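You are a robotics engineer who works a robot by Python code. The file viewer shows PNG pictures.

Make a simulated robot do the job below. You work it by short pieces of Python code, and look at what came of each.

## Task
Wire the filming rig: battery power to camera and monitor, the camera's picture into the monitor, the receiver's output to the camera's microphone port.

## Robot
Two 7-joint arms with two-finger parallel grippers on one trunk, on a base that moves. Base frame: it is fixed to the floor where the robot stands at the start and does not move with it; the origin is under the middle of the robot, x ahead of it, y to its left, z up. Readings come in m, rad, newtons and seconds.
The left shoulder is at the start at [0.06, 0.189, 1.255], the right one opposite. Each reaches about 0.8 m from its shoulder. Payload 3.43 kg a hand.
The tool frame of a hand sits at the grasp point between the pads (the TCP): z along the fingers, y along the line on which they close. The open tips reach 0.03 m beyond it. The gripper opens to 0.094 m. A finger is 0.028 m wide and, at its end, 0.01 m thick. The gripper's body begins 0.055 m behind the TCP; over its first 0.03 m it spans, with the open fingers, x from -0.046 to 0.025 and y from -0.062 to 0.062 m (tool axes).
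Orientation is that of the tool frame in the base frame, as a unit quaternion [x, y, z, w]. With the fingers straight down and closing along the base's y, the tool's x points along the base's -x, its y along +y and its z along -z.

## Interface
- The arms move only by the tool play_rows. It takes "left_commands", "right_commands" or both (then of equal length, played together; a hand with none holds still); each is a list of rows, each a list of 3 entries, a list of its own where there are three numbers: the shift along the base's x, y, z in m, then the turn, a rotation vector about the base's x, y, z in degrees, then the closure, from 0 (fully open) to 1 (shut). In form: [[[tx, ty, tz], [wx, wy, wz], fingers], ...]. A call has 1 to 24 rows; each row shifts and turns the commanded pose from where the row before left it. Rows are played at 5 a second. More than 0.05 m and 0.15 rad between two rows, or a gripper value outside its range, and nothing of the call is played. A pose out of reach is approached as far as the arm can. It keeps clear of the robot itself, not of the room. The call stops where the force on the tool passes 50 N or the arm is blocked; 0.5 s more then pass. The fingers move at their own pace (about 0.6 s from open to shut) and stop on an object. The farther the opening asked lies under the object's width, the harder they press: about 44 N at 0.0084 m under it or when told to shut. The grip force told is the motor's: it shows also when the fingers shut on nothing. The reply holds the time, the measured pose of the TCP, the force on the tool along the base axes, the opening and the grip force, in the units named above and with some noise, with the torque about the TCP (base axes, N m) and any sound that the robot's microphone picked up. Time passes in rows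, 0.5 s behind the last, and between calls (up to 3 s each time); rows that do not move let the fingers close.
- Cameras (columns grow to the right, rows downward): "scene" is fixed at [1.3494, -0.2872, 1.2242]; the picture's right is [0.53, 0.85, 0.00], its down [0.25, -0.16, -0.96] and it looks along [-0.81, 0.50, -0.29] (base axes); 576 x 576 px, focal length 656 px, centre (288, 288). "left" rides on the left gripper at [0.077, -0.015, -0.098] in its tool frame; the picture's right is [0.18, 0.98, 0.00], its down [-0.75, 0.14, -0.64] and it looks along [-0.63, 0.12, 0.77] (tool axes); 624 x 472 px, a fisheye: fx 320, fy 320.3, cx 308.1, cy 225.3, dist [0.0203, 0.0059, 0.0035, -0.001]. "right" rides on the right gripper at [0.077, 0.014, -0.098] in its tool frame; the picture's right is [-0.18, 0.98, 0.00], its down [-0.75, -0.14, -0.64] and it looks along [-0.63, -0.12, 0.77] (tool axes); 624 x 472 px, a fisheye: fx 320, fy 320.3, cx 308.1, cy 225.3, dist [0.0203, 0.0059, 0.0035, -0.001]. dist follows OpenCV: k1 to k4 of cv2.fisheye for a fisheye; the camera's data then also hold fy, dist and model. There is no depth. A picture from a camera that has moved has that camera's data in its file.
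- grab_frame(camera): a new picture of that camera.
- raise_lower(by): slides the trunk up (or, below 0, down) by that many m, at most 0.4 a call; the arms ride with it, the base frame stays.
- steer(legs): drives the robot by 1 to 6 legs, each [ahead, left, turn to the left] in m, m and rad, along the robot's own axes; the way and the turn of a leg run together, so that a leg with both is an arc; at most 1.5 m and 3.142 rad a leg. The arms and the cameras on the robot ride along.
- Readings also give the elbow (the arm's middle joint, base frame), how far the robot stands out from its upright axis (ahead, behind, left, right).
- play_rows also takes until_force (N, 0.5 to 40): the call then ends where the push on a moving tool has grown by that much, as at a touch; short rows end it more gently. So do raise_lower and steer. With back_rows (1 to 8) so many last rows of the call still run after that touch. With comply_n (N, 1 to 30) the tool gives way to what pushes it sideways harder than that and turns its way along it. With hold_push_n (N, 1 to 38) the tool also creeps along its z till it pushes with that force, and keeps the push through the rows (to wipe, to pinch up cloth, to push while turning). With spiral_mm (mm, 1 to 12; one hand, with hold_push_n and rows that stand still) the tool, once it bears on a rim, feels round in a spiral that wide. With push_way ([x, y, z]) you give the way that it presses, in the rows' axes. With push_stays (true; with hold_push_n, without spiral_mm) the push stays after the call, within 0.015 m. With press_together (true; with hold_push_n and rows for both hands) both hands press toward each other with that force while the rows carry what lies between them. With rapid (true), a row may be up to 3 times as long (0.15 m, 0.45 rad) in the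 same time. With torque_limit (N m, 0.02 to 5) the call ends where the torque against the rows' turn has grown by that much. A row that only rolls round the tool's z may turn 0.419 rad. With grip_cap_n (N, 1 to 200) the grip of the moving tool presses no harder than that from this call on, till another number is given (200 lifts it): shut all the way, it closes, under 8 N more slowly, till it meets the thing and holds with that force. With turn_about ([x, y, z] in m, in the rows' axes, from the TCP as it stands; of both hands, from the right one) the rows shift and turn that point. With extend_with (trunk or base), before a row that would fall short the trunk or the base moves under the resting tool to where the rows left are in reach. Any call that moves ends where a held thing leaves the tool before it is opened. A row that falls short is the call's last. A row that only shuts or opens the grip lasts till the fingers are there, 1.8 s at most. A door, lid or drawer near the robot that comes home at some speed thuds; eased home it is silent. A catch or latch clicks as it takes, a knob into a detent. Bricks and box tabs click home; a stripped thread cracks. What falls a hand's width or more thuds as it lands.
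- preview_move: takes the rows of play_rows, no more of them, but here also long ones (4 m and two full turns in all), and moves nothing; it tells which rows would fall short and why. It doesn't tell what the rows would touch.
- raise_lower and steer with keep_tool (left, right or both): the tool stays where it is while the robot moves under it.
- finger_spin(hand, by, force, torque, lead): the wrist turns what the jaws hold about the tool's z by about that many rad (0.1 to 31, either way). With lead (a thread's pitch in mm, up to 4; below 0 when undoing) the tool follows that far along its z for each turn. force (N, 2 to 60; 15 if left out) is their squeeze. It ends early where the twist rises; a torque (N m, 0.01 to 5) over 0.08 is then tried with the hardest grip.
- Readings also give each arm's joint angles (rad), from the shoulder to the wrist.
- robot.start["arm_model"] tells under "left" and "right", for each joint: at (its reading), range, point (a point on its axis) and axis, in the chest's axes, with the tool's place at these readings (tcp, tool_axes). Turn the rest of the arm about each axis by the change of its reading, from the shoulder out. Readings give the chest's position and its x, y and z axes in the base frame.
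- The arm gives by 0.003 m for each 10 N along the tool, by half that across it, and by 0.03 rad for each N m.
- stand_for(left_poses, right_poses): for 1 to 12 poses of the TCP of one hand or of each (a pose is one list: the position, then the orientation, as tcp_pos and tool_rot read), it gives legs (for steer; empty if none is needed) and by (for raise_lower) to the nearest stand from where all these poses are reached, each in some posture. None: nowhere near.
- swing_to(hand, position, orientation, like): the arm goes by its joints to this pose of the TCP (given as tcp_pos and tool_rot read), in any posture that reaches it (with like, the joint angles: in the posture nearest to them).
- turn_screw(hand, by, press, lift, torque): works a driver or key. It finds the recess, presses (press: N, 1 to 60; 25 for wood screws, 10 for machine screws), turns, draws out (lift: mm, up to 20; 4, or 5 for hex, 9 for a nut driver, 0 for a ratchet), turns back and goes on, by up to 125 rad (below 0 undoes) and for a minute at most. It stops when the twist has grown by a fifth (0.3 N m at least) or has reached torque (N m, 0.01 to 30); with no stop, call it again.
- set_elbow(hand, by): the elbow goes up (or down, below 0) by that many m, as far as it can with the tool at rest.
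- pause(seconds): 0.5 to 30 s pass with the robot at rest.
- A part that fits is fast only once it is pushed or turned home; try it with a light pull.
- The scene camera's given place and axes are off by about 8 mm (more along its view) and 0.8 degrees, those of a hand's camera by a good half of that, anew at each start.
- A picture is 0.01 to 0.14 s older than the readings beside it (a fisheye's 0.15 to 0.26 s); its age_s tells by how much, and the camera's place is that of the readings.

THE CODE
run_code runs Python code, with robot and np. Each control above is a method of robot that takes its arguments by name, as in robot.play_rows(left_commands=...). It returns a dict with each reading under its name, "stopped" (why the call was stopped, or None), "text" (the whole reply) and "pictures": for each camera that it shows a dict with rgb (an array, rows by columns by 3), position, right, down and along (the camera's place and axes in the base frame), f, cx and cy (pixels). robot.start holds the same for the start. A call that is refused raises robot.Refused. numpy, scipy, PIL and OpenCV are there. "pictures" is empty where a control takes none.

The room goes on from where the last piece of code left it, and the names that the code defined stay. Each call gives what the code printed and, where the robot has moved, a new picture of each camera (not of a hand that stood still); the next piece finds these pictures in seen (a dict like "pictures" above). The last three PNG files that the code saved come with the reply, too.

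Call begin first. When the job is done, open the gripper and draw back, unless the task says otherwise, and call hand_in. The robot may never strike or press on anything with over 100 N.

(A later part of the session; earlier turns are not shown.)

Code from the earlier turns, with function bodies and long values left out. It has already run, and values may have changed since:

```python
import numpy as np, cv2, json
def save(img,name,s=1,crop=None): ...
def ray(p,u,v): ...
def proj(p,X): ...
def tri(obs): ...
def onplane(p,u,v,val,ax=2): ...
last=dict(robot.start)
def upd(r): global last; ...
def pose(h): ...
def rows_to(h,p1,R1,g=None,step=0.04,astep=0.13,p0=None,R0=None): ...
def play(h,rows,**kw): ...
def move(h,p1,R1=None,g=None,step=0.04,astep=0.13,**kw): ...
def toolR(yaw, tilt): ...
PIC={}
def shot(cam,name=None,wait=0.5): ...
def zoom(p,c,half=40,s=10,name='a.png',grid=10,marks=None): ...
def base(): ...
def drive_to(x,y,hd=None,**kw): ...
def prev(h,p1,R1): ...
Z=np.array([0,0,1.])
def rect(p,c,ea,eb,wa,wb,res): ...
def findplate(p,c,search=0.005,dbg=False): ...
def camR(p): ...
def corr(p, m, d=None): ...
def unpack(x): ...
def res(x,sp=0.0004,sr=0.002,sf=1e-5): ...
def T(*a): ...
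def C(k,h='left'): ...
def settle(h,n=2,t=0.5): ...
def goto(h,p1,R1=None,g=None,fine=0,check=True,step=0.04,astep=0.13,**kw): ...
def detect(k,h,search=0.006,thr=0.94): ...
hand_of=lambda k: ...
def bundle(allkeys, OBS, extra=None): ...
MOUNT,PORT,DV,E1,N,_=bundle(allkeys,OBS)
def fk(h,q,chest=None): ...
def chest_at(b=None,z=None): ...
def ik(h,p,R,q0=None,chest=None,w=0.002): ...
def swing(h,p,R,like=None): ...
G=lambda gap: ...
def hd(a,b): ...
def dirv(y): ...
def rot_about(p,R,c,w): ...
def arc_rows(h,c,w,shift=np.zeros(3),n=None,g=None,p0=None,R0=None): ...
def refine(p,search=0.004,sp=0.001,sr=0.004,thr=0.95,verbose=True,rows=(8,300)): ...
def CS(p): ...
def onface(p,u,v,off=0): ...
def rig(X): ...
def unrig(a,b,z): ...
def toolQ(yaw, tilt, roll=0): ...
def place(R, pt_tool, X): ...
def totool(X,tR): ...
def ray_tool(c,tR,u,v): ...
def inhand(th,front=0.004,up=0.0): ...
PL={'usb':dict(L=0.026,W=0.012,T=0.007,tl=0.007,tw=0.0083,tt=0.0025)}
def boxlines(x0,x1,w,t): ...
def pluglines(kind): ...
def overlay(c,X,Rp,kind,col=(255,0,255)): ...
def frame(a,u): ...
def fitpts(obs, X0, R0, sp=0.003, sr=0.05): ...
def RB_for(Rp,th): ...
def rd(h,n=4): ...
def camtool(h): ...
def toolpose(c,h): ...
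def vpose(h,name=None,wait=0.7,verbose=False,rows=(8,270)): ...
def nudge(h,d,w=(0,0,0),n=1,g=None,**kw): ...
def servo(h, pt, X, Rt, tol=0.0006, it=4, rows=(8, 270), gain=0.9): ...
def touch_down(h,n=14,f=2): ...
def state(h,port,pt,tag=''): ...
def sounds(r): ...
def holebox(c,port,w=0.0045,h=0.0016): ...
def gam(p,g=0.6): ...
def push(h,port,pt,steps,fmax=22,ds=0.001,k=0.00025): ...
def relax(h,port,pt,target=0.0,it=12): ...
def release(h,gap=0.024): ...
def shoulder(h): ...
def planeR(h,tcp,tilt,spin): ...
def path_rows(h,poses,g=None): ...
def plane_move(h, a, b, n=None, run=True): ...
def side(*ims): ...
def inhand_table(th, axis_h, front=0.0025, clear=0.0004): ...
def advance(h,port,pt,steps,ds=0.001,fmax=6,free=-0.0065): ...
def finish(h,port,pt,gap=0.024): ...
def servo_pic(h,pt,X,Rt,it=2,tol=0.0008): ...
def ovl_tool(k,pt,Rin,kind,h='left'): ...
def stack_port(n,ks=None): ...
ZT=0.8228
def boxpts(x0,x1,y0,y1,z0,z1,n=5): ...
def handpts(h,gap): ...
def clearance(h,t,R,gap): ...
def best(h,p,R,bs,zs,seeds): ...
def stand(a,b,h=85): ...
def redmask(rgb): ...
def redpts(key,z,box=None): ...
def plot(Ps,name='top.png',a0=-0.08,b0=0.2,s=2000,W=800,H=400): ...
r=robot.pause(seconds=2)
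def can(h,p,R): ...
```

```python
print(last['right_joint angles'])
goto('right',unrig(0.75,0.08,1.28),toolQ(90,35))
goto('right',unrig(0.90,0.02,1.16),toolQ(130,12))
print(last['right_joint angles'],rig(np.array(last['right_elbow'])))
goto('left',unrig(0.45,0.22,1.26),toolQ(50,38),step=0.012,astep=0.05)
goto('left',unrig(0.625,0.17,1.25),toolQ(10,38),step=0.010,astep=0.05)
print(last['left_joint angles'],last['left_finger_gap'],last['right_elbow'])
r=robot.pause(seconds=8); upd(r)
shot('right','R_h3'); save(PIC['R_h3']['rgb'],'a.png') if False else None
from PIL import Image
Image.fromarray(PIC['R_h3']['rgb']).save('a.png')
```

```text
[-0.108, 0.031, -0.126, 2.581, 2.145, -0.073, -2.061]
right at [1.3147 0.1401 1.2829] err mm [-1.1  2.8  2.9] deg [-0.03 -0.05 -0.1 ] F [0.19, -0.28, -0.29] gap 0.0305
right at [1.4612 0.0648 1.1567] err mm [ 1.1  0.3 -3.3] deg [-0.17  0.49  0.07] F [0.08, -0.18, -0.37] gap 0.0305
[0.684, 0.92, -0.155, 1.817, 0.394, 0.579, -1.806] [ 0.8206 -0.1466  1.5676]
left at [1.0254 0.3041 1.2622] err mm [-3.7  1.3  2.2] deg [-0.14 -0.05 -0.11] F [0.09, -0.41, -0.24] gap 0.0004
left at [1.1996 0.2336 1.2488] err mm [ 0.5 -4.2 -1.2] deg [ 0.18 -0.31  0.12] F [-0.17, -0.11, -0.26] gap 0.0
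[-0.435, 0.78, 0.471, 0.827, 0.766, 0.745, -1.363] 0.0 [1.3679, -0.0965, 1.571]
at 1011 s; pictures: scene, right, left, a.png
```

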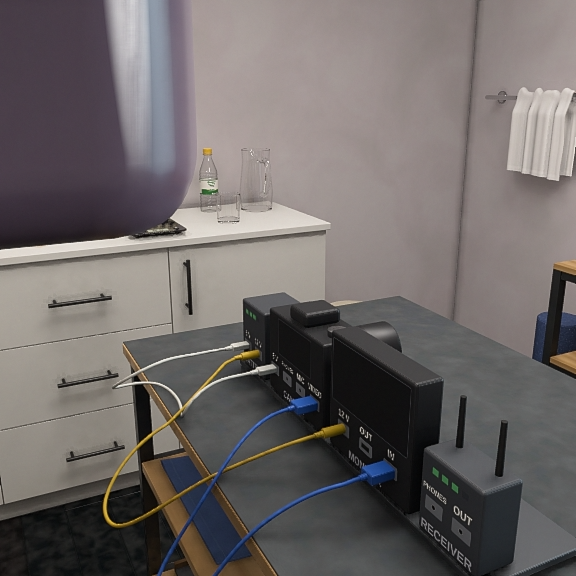

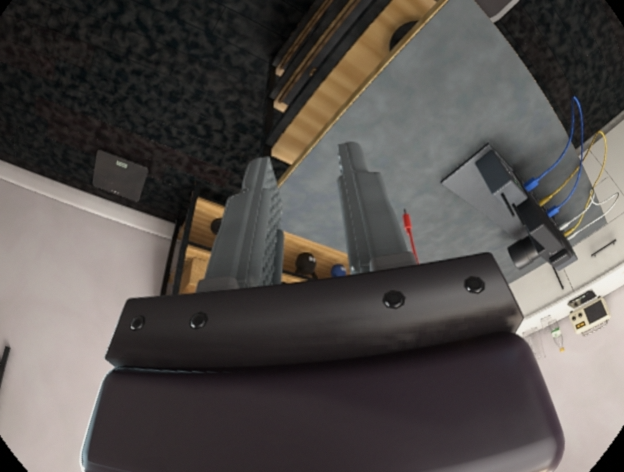

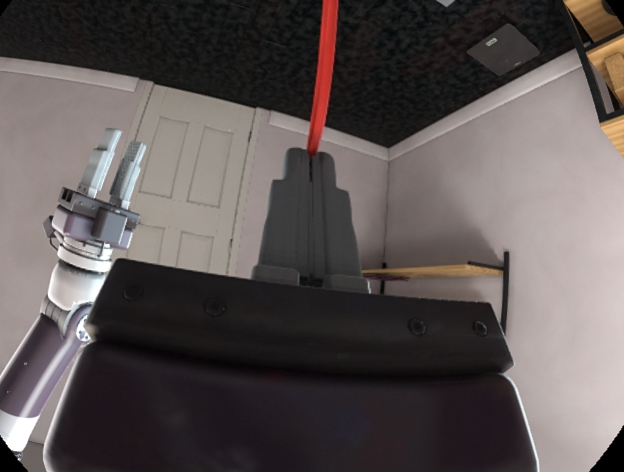

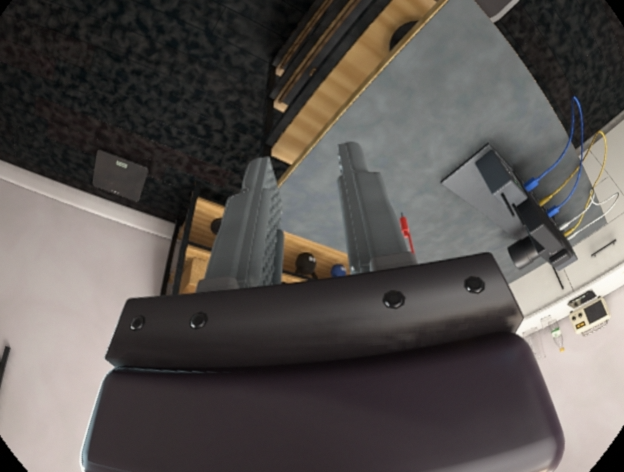

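```python
p0,R0=pose('left')
path=[(0.625,0.165,1.205),(0.625,0.145,1.175),(0.625,0.115,1.145),(0.625,0.08,1.115),(0.625,0.045,1.085),(0.625,0.01,1.055),(0.625,-0.025,1.02),(0.625,-0.055,0.985),(0.625,-0.085,0.95),(0.625,-0.11,0.915),(0.625,-0.125,0.885)]
rows=[];pp=p0
for w in path:
    X=unrig(*w); d=X-pp; pp=X
    rows+= [[list(d/2),[0,0,0],1.0]]*2
pv=robot.preview_move(left_commands=rows); print(pv['text'][:500])
if 'fall short' not in pv['text']:
    r=play('left',rows)
    print(r['stopped'],rig(pose('left')[0]),last['left_joint angles'],last['left_finger_gap'])
else:
    r=play('left',rows[:8]); print(r['stopped'],rig(pose('left')[0]))
shot('right','R_h4'); Image.fromarray(PIC['R_h4']['rgb']).save('a.png')
```

```text
left hand would fall short: row 22 (row 22: the arm would meet the robot's body; short by 0.017 m and 0.0 rad; another posture of the arm reaches the last pose; with extend_with the robot looks for a place from which the rows are in reach)
None [0.6232 0.0834 1.1157]
at 1017 s; pictures: scene, left, a.png
```

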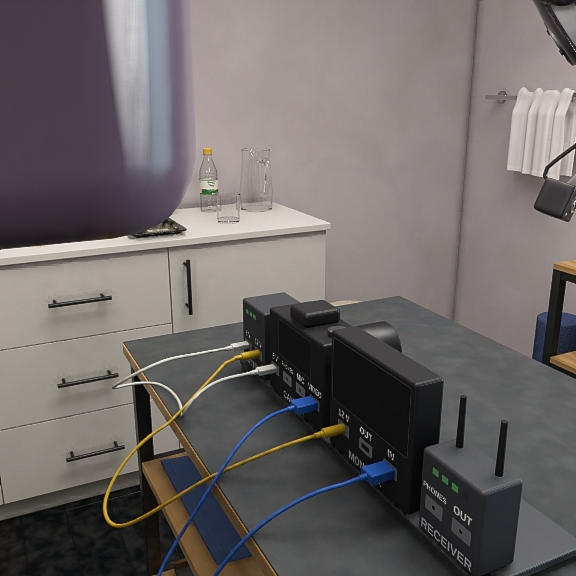

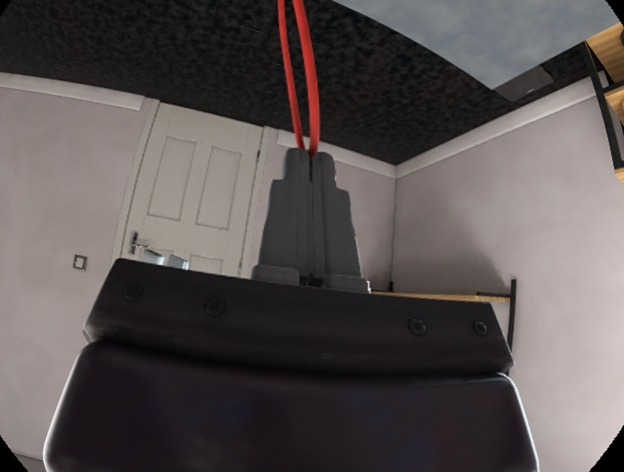

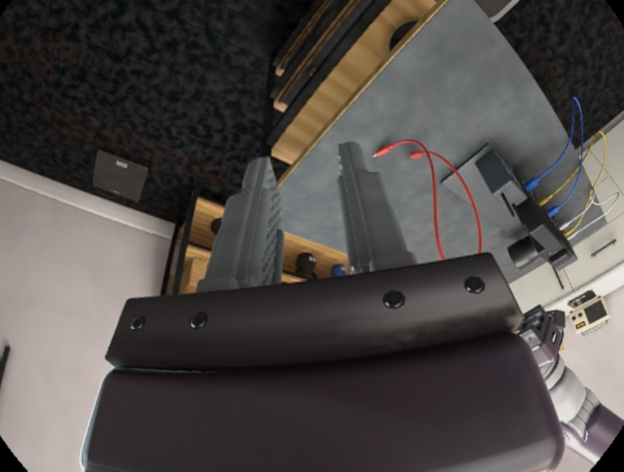

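```python
cR=C('R_h4')
for uv in [(376,154),(389,148),(411,157),(424,153)]: print(rig(onplane(cR,*uv,ZT+0.005)))
def rows_through(h,path,g,n=2):
    pp=pose(h)[0]; rows=[]
    for w in path:
        X=unrig(*w); d=X-pp; pp=X
        rows+= [[list(d/n),[0,0,0],g]]*n
    return rows
r=play('left',rows_through('left',[(0.625,0.05,1.07),(0.625,0.02,1.03),(0.625,0.0,0.99)],1.0))
print(r['stopped'],rig(pose('left')[0]))
r=robot.steer(legs=[[-0.09,0,0]]); upd(r); print(r['stopped'],rig(pose('left')[0]))
rows=rows_through('left',[(0.625,-0.105,0.95),(0.625,-0.12,0.91),(0.625,-0.125,0.88)],1.0)
pv=robot.preview_move(left_commands=rows); print(pv['text'][:500])
if 'fall short' not in pv['text']:
    r=play('left',rows)
print(r['stopped'],rig(pose('left')[0]),last['left_joint angles'],last['left_finger_gap'])
shot('right','R_h5')
```

```text
[0.6545 0.1479 0.8278]
[0.6446 0.1252 0.8278]
[0.5964 0.1165 0.8278]
[0.5831 0.0958 0.8278]
None [ 0.6264 -0.0025  0.9867]
None [ 0.6255 -0.0917  0.9877]
every row is in reach
None [ 0.6253 -0.1264  0.8806] [-0.679, 1.276, 1.225, 0.241, 1.991, 0.405, -2.538] 0.0
at 1023 s; pictures: scene, right, left
```

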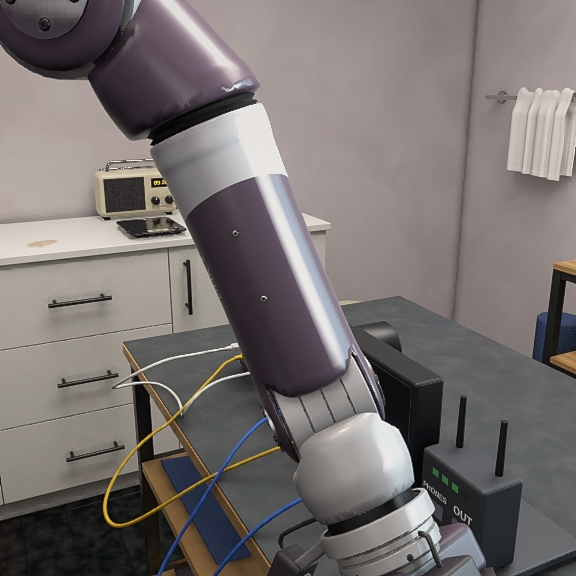

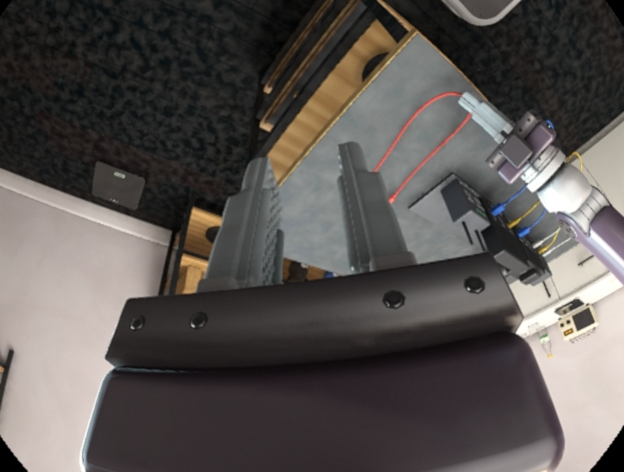

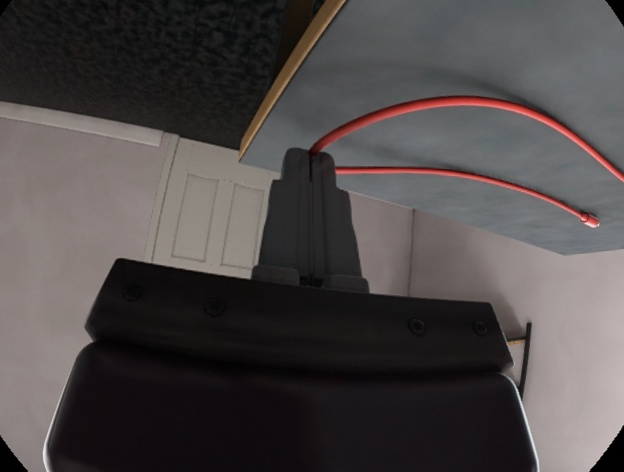

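```python
r=robot.raise_lower(by=-0.02); upd(r); print(rig(pose('left')[0]))
r=play('left',[[[0,0,0],[0,0,0],G(0.024)]]*3)
r=play('left',rows_through('left',[(0.62,-0.126,0.89),(0.60,-0.11,0.95),(0.57,-0.06,1.04)],G(0.024)))
print(r['stopped'],rig(pose('left')[0]),last['left_joint angles'])
goto('left',unrig(0.50,0.02,1.12),toolQ(60,20))
print(last['left_joint angles'])
goto('right',unrig(0.76,0.08,1.06),toolQ(85,12))
print(last['right_joint angles'])
```

```text
[ 0.6251 -0.1267  0.8616]
Traceback (most recent call last):
  File "code132", line 3, in <module>
    r=play('left',rows_through('left',[(0.62,-0.126,0.89),(0.60,-0.11,0.95),(0.57,-0.06,1.04)],G(0.024)))
  File "code3", line 23, in play
    r=upd(robot.play_rows(**{h+'_commands':rows[i:i+24]},**kw))
          ~~~~~~~~~~~~~~~^^^^^^^^^^^^^^^^^^^^^^^^^^^^^^^^^^^^^
Refused: row 5 steps farther than a row can; nothing moved
at 1025 s; pictures: scene, right, left
```

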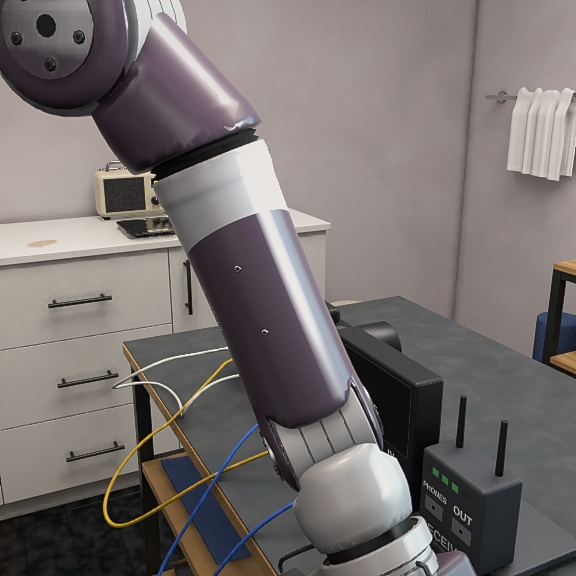

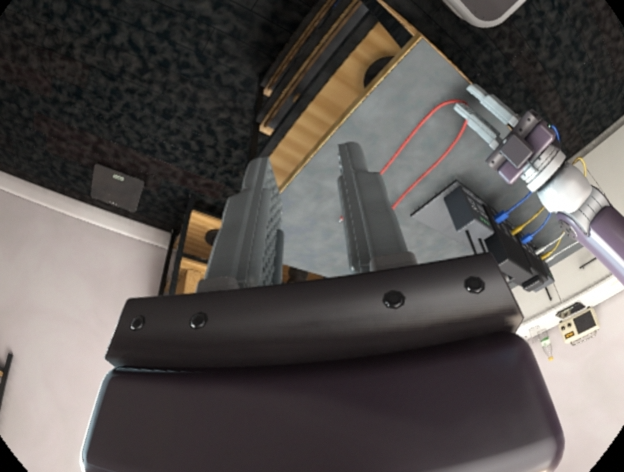

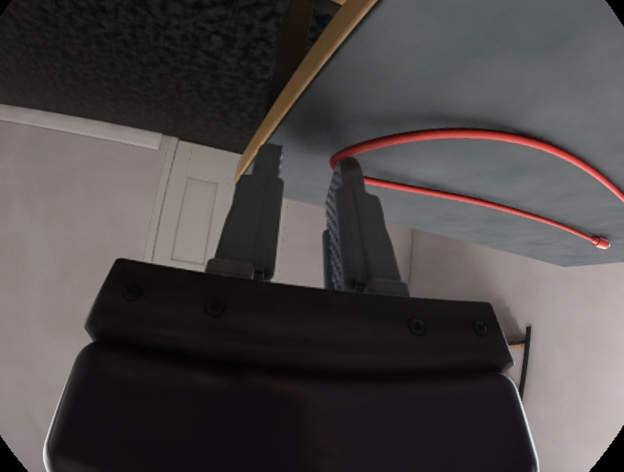

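```python
r=play('left',rows_through('left',[(0.625,-0.119,0.866),(0.622,-0.117,0.88),(0.615,-0.117,0.91)],G(0.024),n=3))
print(r['stopped'],rig(pose('left')[0]),last['left_joint angles'])
```

```text
None [ 0.6146 -0.1168  0.9106] [-0.642, 1.005, 1.368, 0.368, 1.941, 0.417, -2.519]
at 1027 s; pictures: scene, left
```

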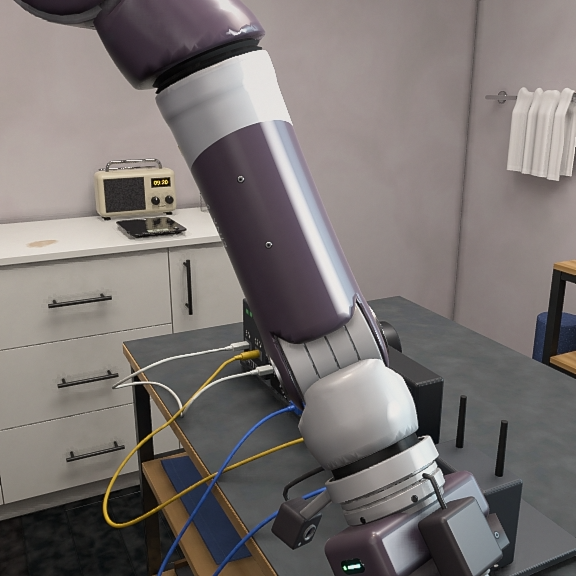

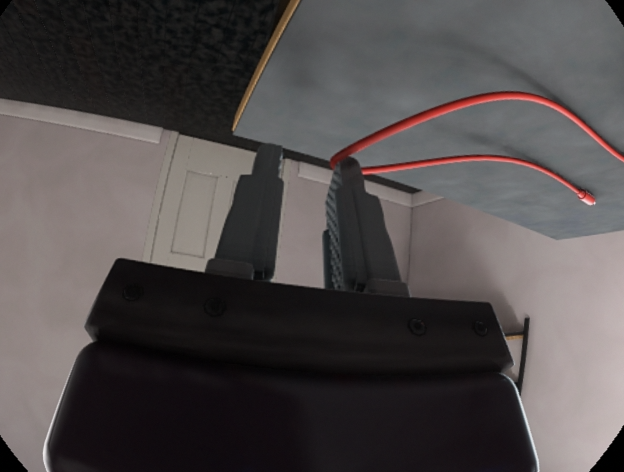

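```python
shot('left','L_st1'); zoom(PIC['L_st1'],(345,165),half=30,s=14,name='a.png')
print(can('right',unrig(0.76,-0.10,0.98),toolQ(175,20)), rig(np.array([*base()[:2],0])), last['chest position'])
shot('right','R_st1'); Image.fromarray(PIC['R_st1']['rgb']).save('b.png')
```

```text
(array([ 0.47,  1.22,  0.  ,  1.79,  0.84,  0.42, -2.86]), 0.0) [ 0.4622 -0.4964  0.    ] [0.9843, -0.4106, 1.3609]
at 1028 s; pictures: scene, a.png, b.png
```

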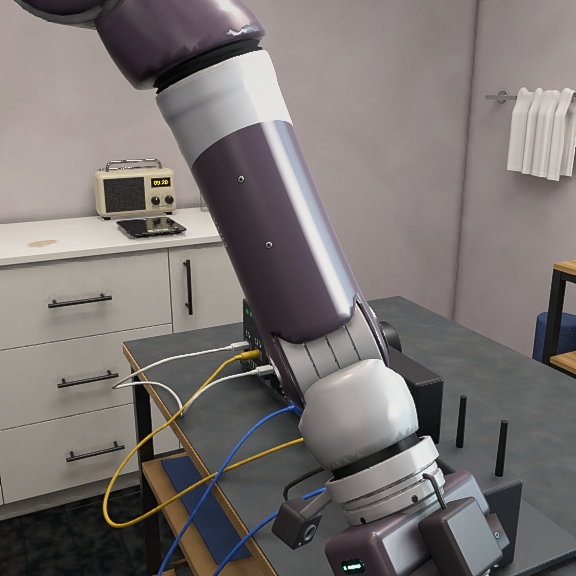

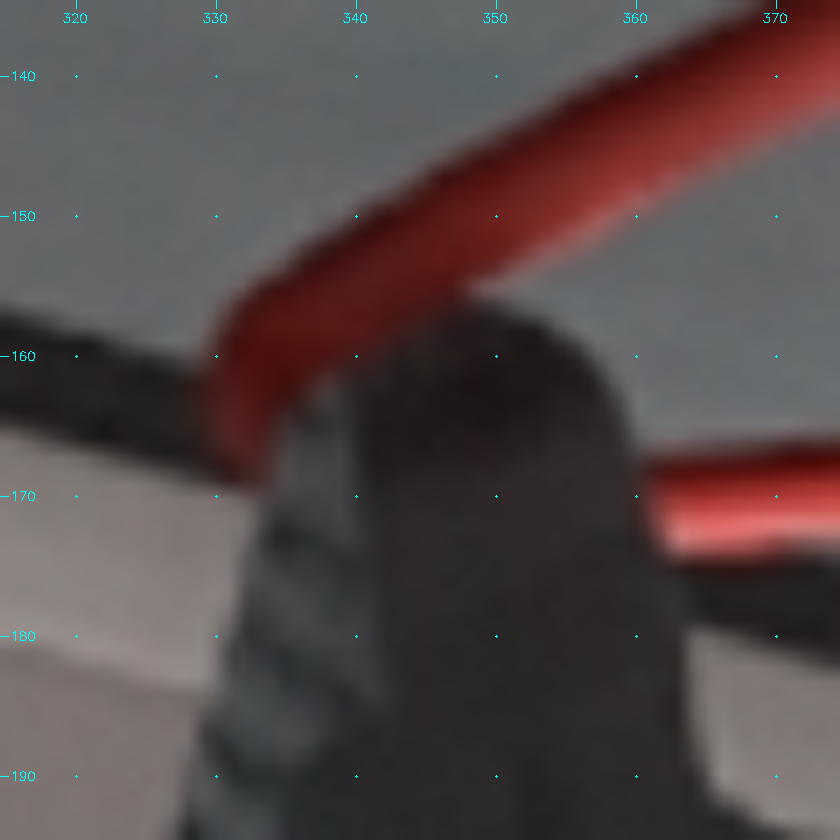

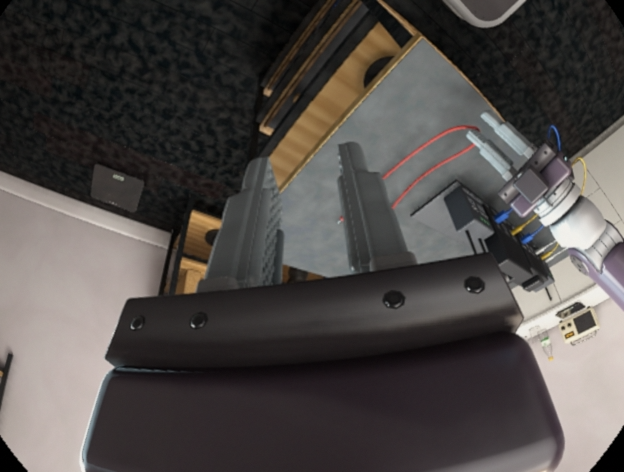

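```python
r=play('left',rows_through('left',[(0.622,-0.108,0.88),(0.624,-0.095,0.868),(0.624,-0.085,0.868)],G(0.024),n=3))
print(r['stopped'],rig(pose('left')[0]),last['left_force'])
```

```text
None [ 0.6246 -0.0862  0.8681] [-0.1, -0.7, 0.8]
at 1030 s; pictures: scene, left
```

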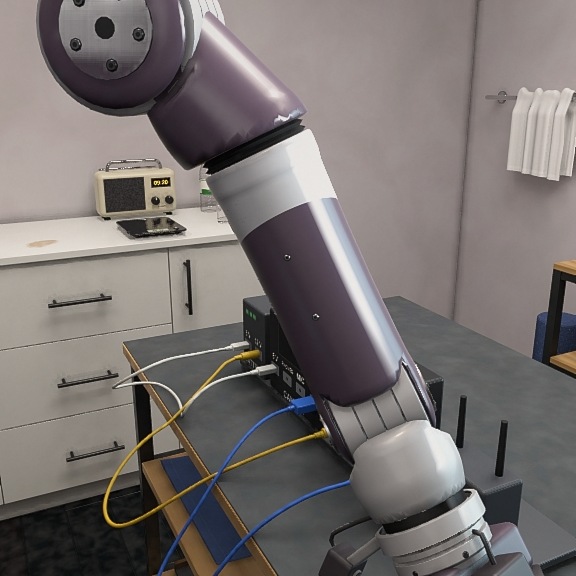

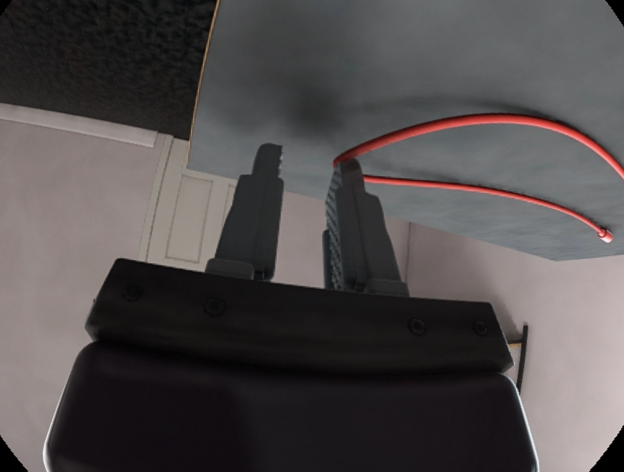

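```python
shot('left','L_st2'); zoom(PIC['L_st2'],(345,165),half=30,s=14,name='a.png')
goto('right',unrig(0.78,-0.06,0.99),toolQ(165,5))
print(last['right_joint angles'])
shot('right','R_st2')
tL,RL=pose('left'); tip=tL+RL.apply([0.005,0.012,0.027]); uv=proj(C('R_st2'),tip); print(uv)
zoom(PIC['R_st2'],tuple(np.round(np.ravel(uv)).astype(int)),half=35,s=12,name='b.png')
```

```text
right at [ 1.3337 -0.0032  0.9912] err mm [0.1 1.6 1.2] deg [ 0.04  0.08 -0.08] F [-0.27, -0.06, -0.38] gap 0.0305
[0.358, 1.171, 0.002, 1.744, 0.354, 0.253, -2.103]
[367.2901 206.2777]
at 1033 s; pictures: scene, right, a.png, b.png
```

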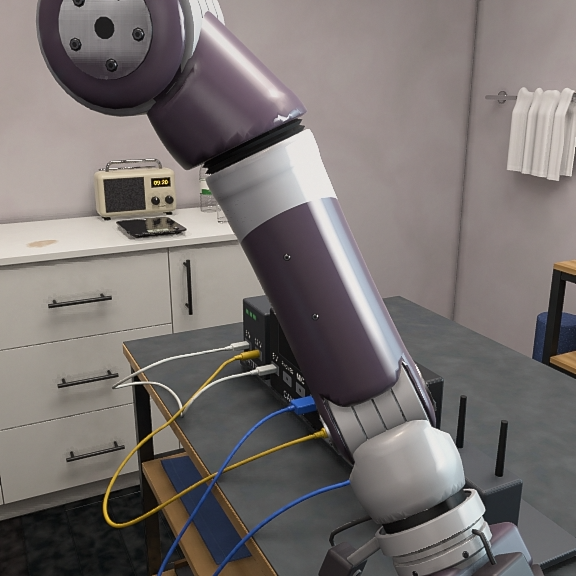

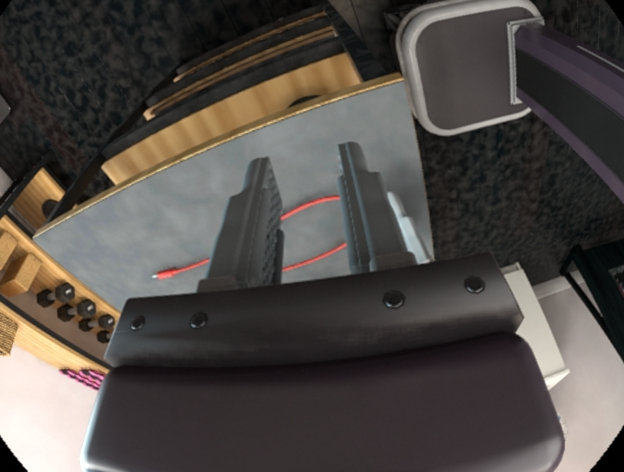

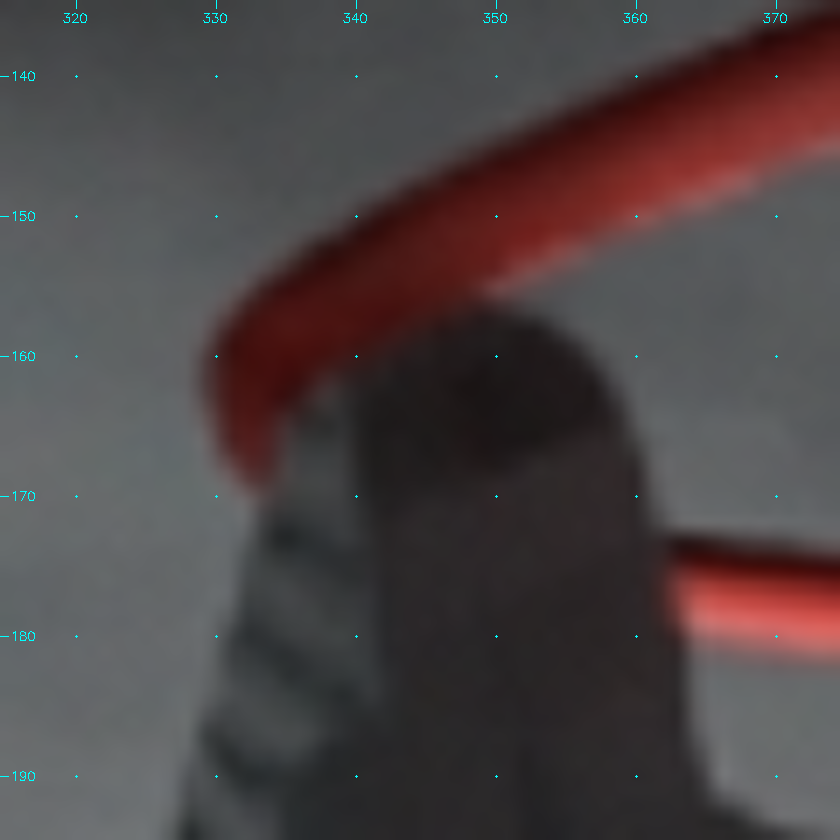

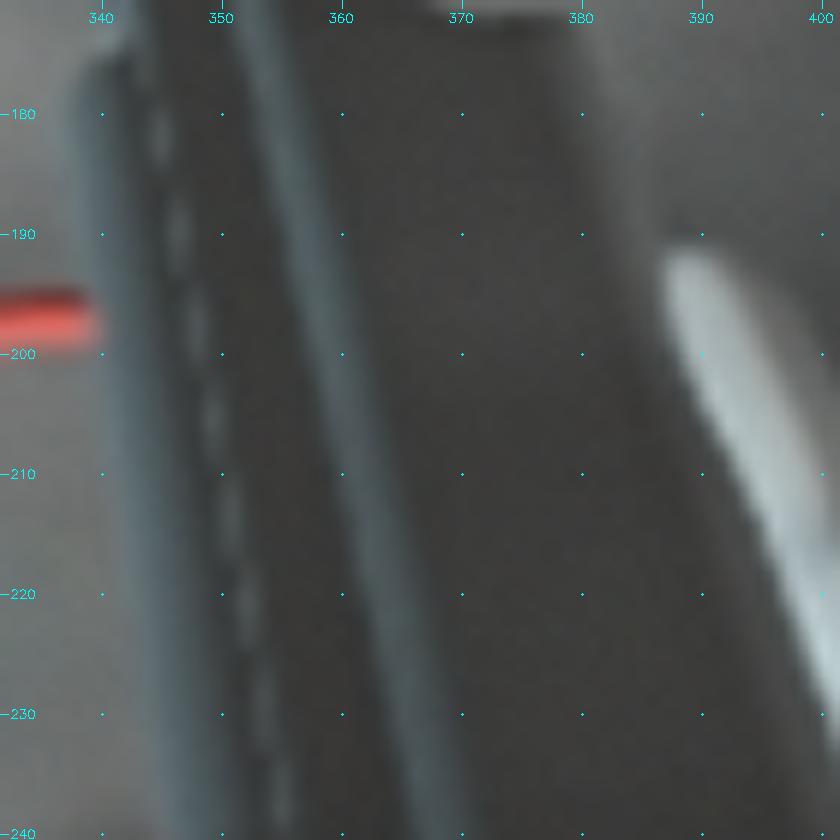

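```python
goto('right',unrig(0.72,-0.07,1.0),toolQ(172,10)) if False else None
r=play('left',rows_through('left',[(0.624,-0.105,0.864),(0.624,-0.118,0.860)],G(0.024),n=3))
touch_down('left',n=16,f=1.5)
print(rig(pose('left')[0]),last['left_force'])
shot('left','L_st3'); zoom(PIC['L_st3'],(345,165),half=30,s=10,name='a.png')
r=play('left',[[list(0.002*N),[0,0,0],G(0.024)]]*5)
print(rig(pose('left')[0]),last['left_force'])
shot('left','L_st4'); zoom(PIC['L_st4'],(345,165),half=30,s=10,name='b.png')
r=play('left',[[list(0.001*N+0.003*Z),[0,0,0],G(0.024)]]*5)
print(rig(pose('left')[0]),last['left_force'])
```

```text
STOPPED: stopped in row 13 (left hand): the force on the tool changed by as much as was asked; the commanded pose now lies on the row's line, as far along as the tool got
down at [ 1.1733 -0.0475  0.8519] [-0.15, 0.19, 0.24]
[ 0.6248 -0.1178  0.8518] [-0.3, -0.4, -0.5]
[ 0.6246 -0.1088  0.8521] [0.6, -0.3, 0.0]
[ 0.6256 -0.1013  0.8693] [-0.2, 0.8, -0.5]
at 1044 s; pictures: scene, left, a.png, b.png
```

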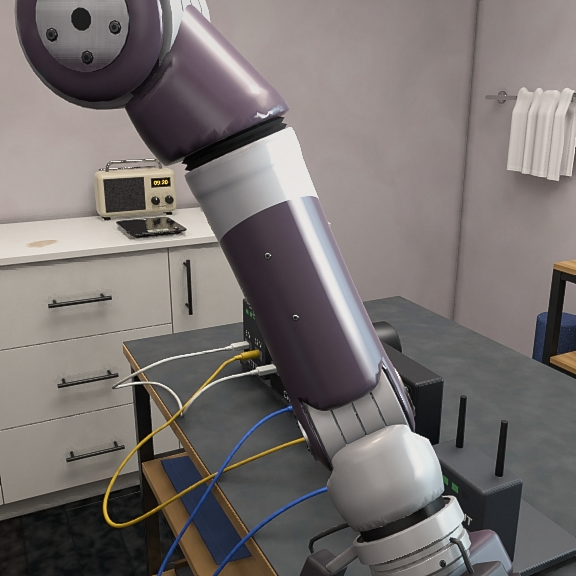

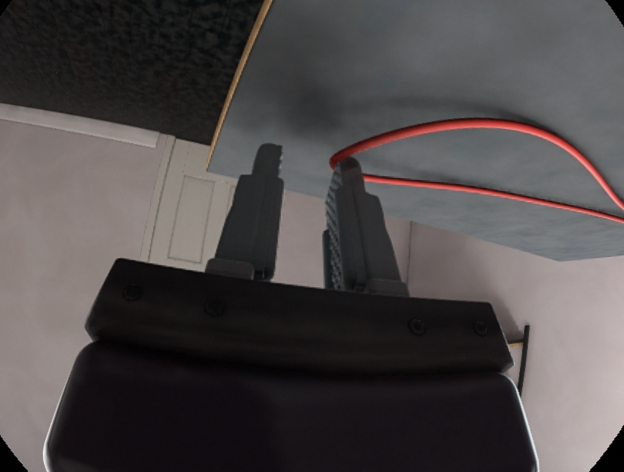

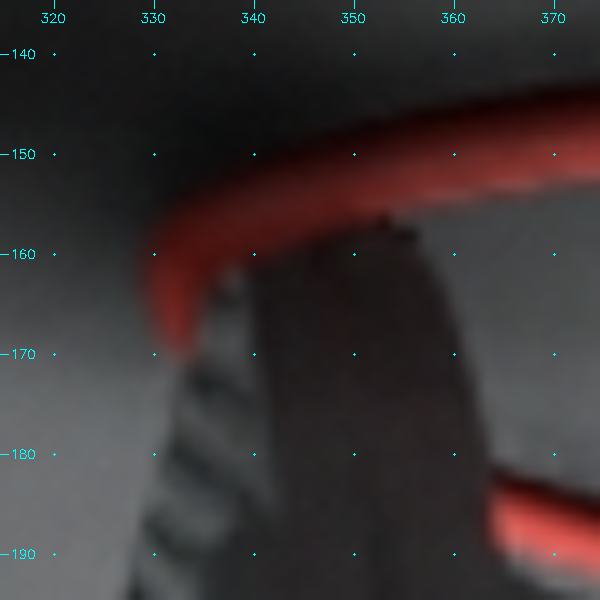

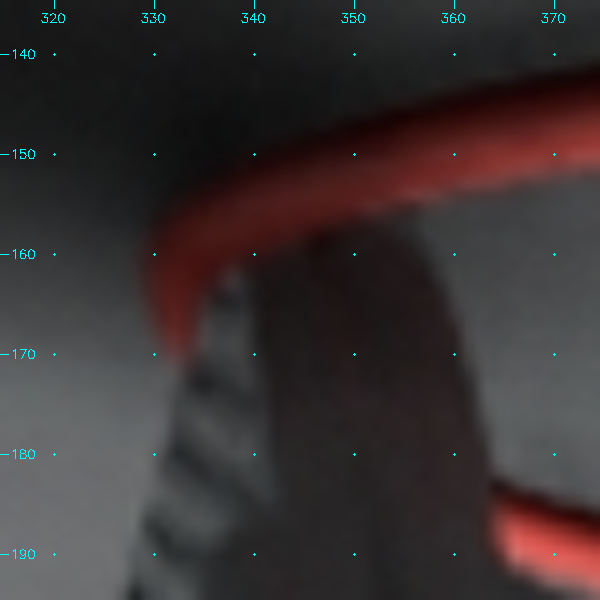

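```python
goto('right',unrig(0.74,0.05,1.02),toolQ(120,12))
goto('right',unrig(0.68,0.17,0.98),toolQ(85,15))
settle('right'); shot('right','R_r1')
P=redpts('R_r1',ZT+0.003)
plot([P],a0=0.5,b0=-0.12,s=2000,W=520,H=720)
print(last['right_joint angles'])
```

```text
right at [1.3041 0.1081 1.0176] err mm [ 0.8 -0.1 -2.4] deg [-0.2   0.18 -0.06] F [0.27, -0.12, -0.6] gap 0.0305
right at [1.2526 0.2342 0.9816] err mm [-1.3  1.2  1.6] deg [-0.05 -0.3  -0.19] F [-0.21, 0.03, 0.07] gap 0.0305
[0.037, 1.71, -0.244, 0.763, 0.007, 0.649, -0.044]
at 1050 s; pictures: scene, right, top.png
```

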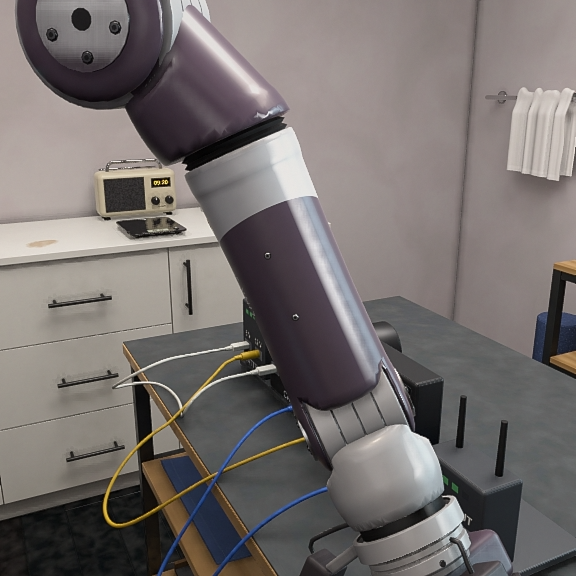

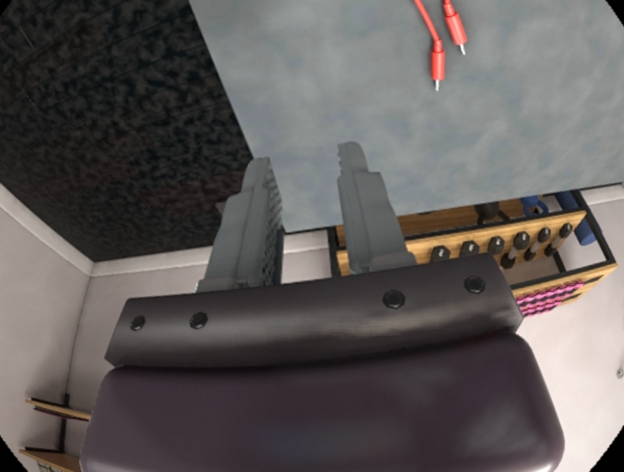

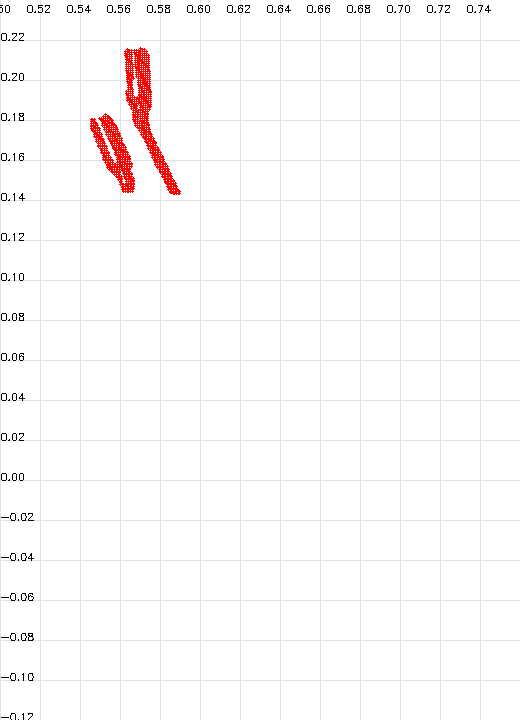

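```python
goto('right',unrig(0.63,0.13,1.0),toolQ(85,8))
settle('right'); shot('right','R_r2')
P2=redpts('R_r2',ZT+0.003)
plot([P,P2],a0=0.48,b0=-0.12,s=2000,W=560,H=720)
print(last['right_joint angles'])
```

```text
right at [1.2005 0.1988 0.9997] err mm [-0.1  1.3 -0.3] deg [ 0.2  -0.08  0.2 ] F [-0.16, 0.01, 0.23] gap 0.0305
[-0.051, 1.531, -0.197, 1.018, -0.014, 0.648, 0.052]
at 1054 s; pictures: scene, right, top.png
```

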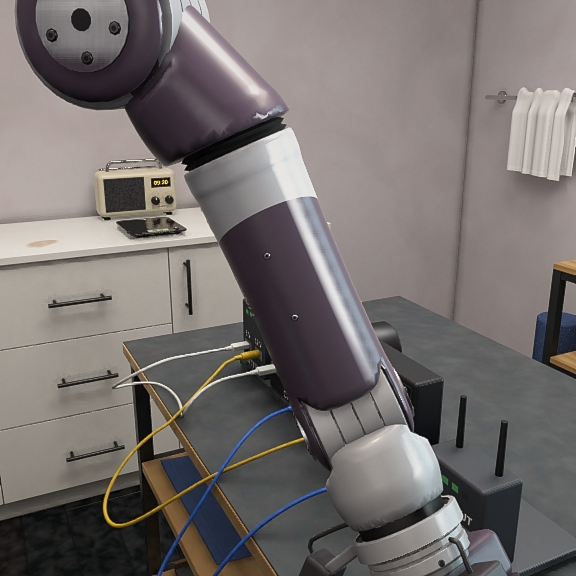

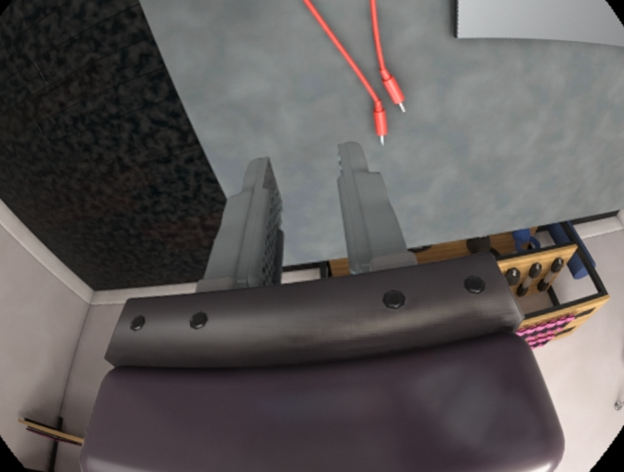

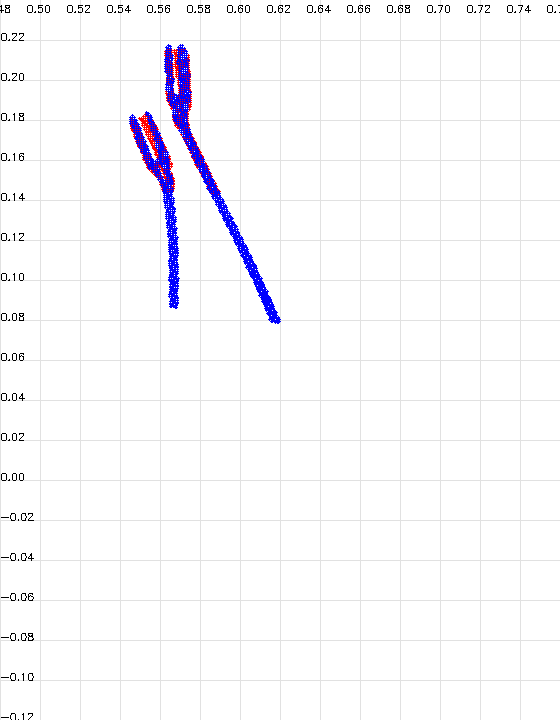

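```python
r=robot.raise_lower(by=-0.17,keep_tool='both'); upd(r)
print(r['stopped'],rig(pose('left')[0]),rig(pose('right')[0]),last['chest position'],last['left_joint angles'],last['right_joint angles'])
PL['jack']=dict(L=0.026,D=0.010,tl=0.014,td=0.0035)
PJ,aJ,uJ=inhand_table(20,0.005,0.0045); PJ=PJ+np.array([0,-0.0003,0])
XA=unrig(0.5685,0.214,ZT+0.005); RJ=RB_for(frame(dirv(86),Z),20)
pJ=place(RJ,PJ,XA); print(rig(pJ),can('right',pJ,RJ))
```

```text
None [ 0.6248 -0.1017  0.8685] [0.6297 0.1308 1.0025] [0.982, -0.4103, 1.1941] [-0.641, 0.496, 1.374, 0.785, 1.742, 0.393, -2.306] [-0.051, 1.025, 0.047, 1.07, -0.01, 0.857, 0.049]
[0.5687 0.187  0.8535] (array([-0.16,  1.53, -0.02,  0.67, -0.08,  0.61,  0.19]), 0.0)
at 1057 s; pictures: scene
```

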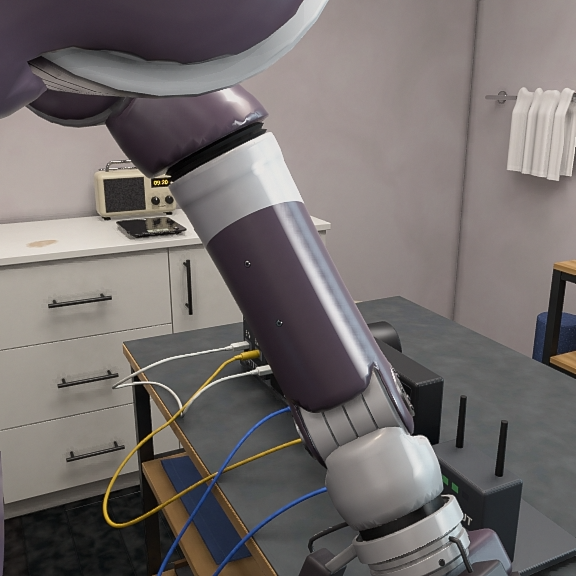

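```python
goto('right',pJ+np.array([0,0,0.08]),RJ,g=G(0.022))
goto('right',pJ+np.array([0,0,0.025]),RJ,fine=1)
settle('right'); shot('right','R_r3')
c=C('R_r3'); XB=unrig(0.550,0.180,ZT+0.005)
ov=overlay(c,XA,frame(dirv(86),Z),'jack')+overlay(c,XB,frame(dirv(107),Z),'jack')
zoom(PIC['R_r3'],(325,135),half=55,s=8,name='a.png',marks=ov)
zoom(PIC['R_r3'],(325,135),half=55,s=8,name='b.png')
```

```text
right at [1.1474 0.2637 0.931 ] err mm [ 2.9  4.1 -2.5] deg [-0.53 -0.01 -0.04] F [0.06, -0.14, -0.5] gap 0.0216
right at [1.1456 0.2573 0.878 ] err mm [ 1.1 -2.3 -0.6] deg [-0.45  0.07 -0.02] F [-0.16, -0.1, 0.25] gap 0.0216
at 1065 s; pictures: scene, right, a.png, b.png
```

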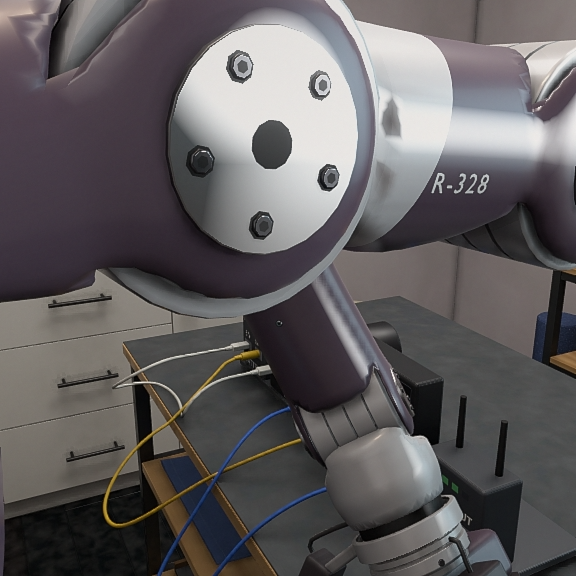

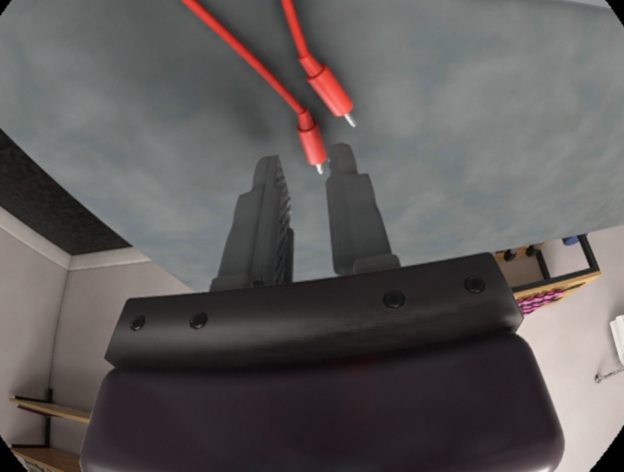

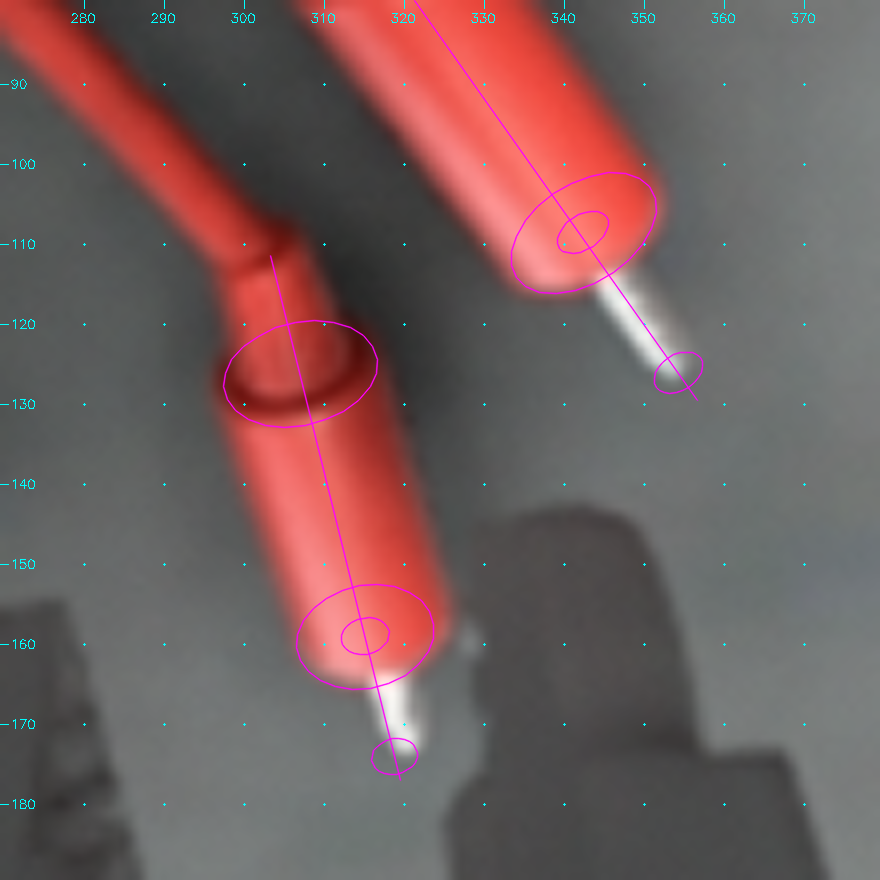

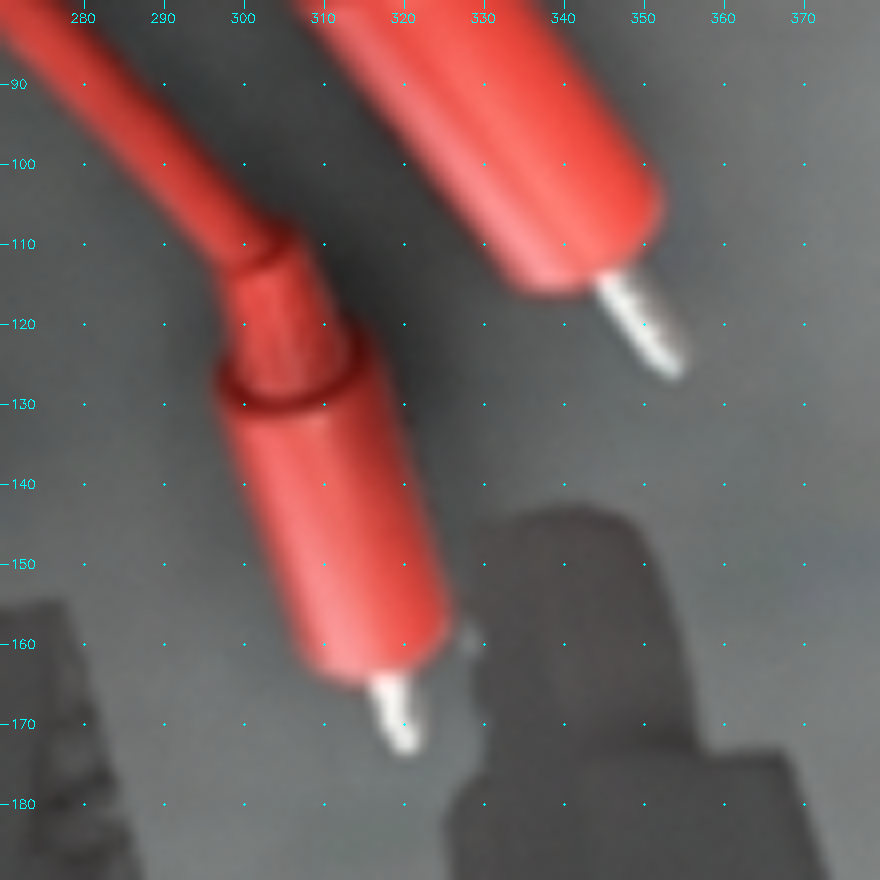

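```python
PL['jack']=dict(L=0.026,D=0.0105,tl=0.0135,td=0.0035)
XA=unrig(0.5688,0.2132,ZT+0.005); RJ=RB_for(frame(dirv(87),Z),20)
pJ=place(RJ,PJ,XA)
goto('right',pJ+np.array([0,0,0.012]),RJ,g=G(0.0195),fine=2)
shot('right','R_r4'); zoom(PIC['R_r4'],(320,150),half=55,s=8,name='a.png')
touch_down('right',n=18)
print(rig(pose('right')[0]),rig(pJ))
nudge('right',np.array([0,0,0.0004]))
shot('right','R_r5'); zoom(PIC['R_r5'],(320,170),half=55,s=8,name='b.png')
```

```text
right at [1.1456 0.2579 0.865 ] err mm [ 0.4 -0.9 -0.5] deg [-0.21  0.07  0.3 ] F [0.13, 0.2, -0.31] gap 0.0197
down at [1.1461 0.2568 0.8536] [0.21, 0.24, -0.04]
[0.5694 0.1853 0.8536] [0.5694 0.1862 0.8535]
at 1078 s; pictures: scene, right, a.png, b.png
```

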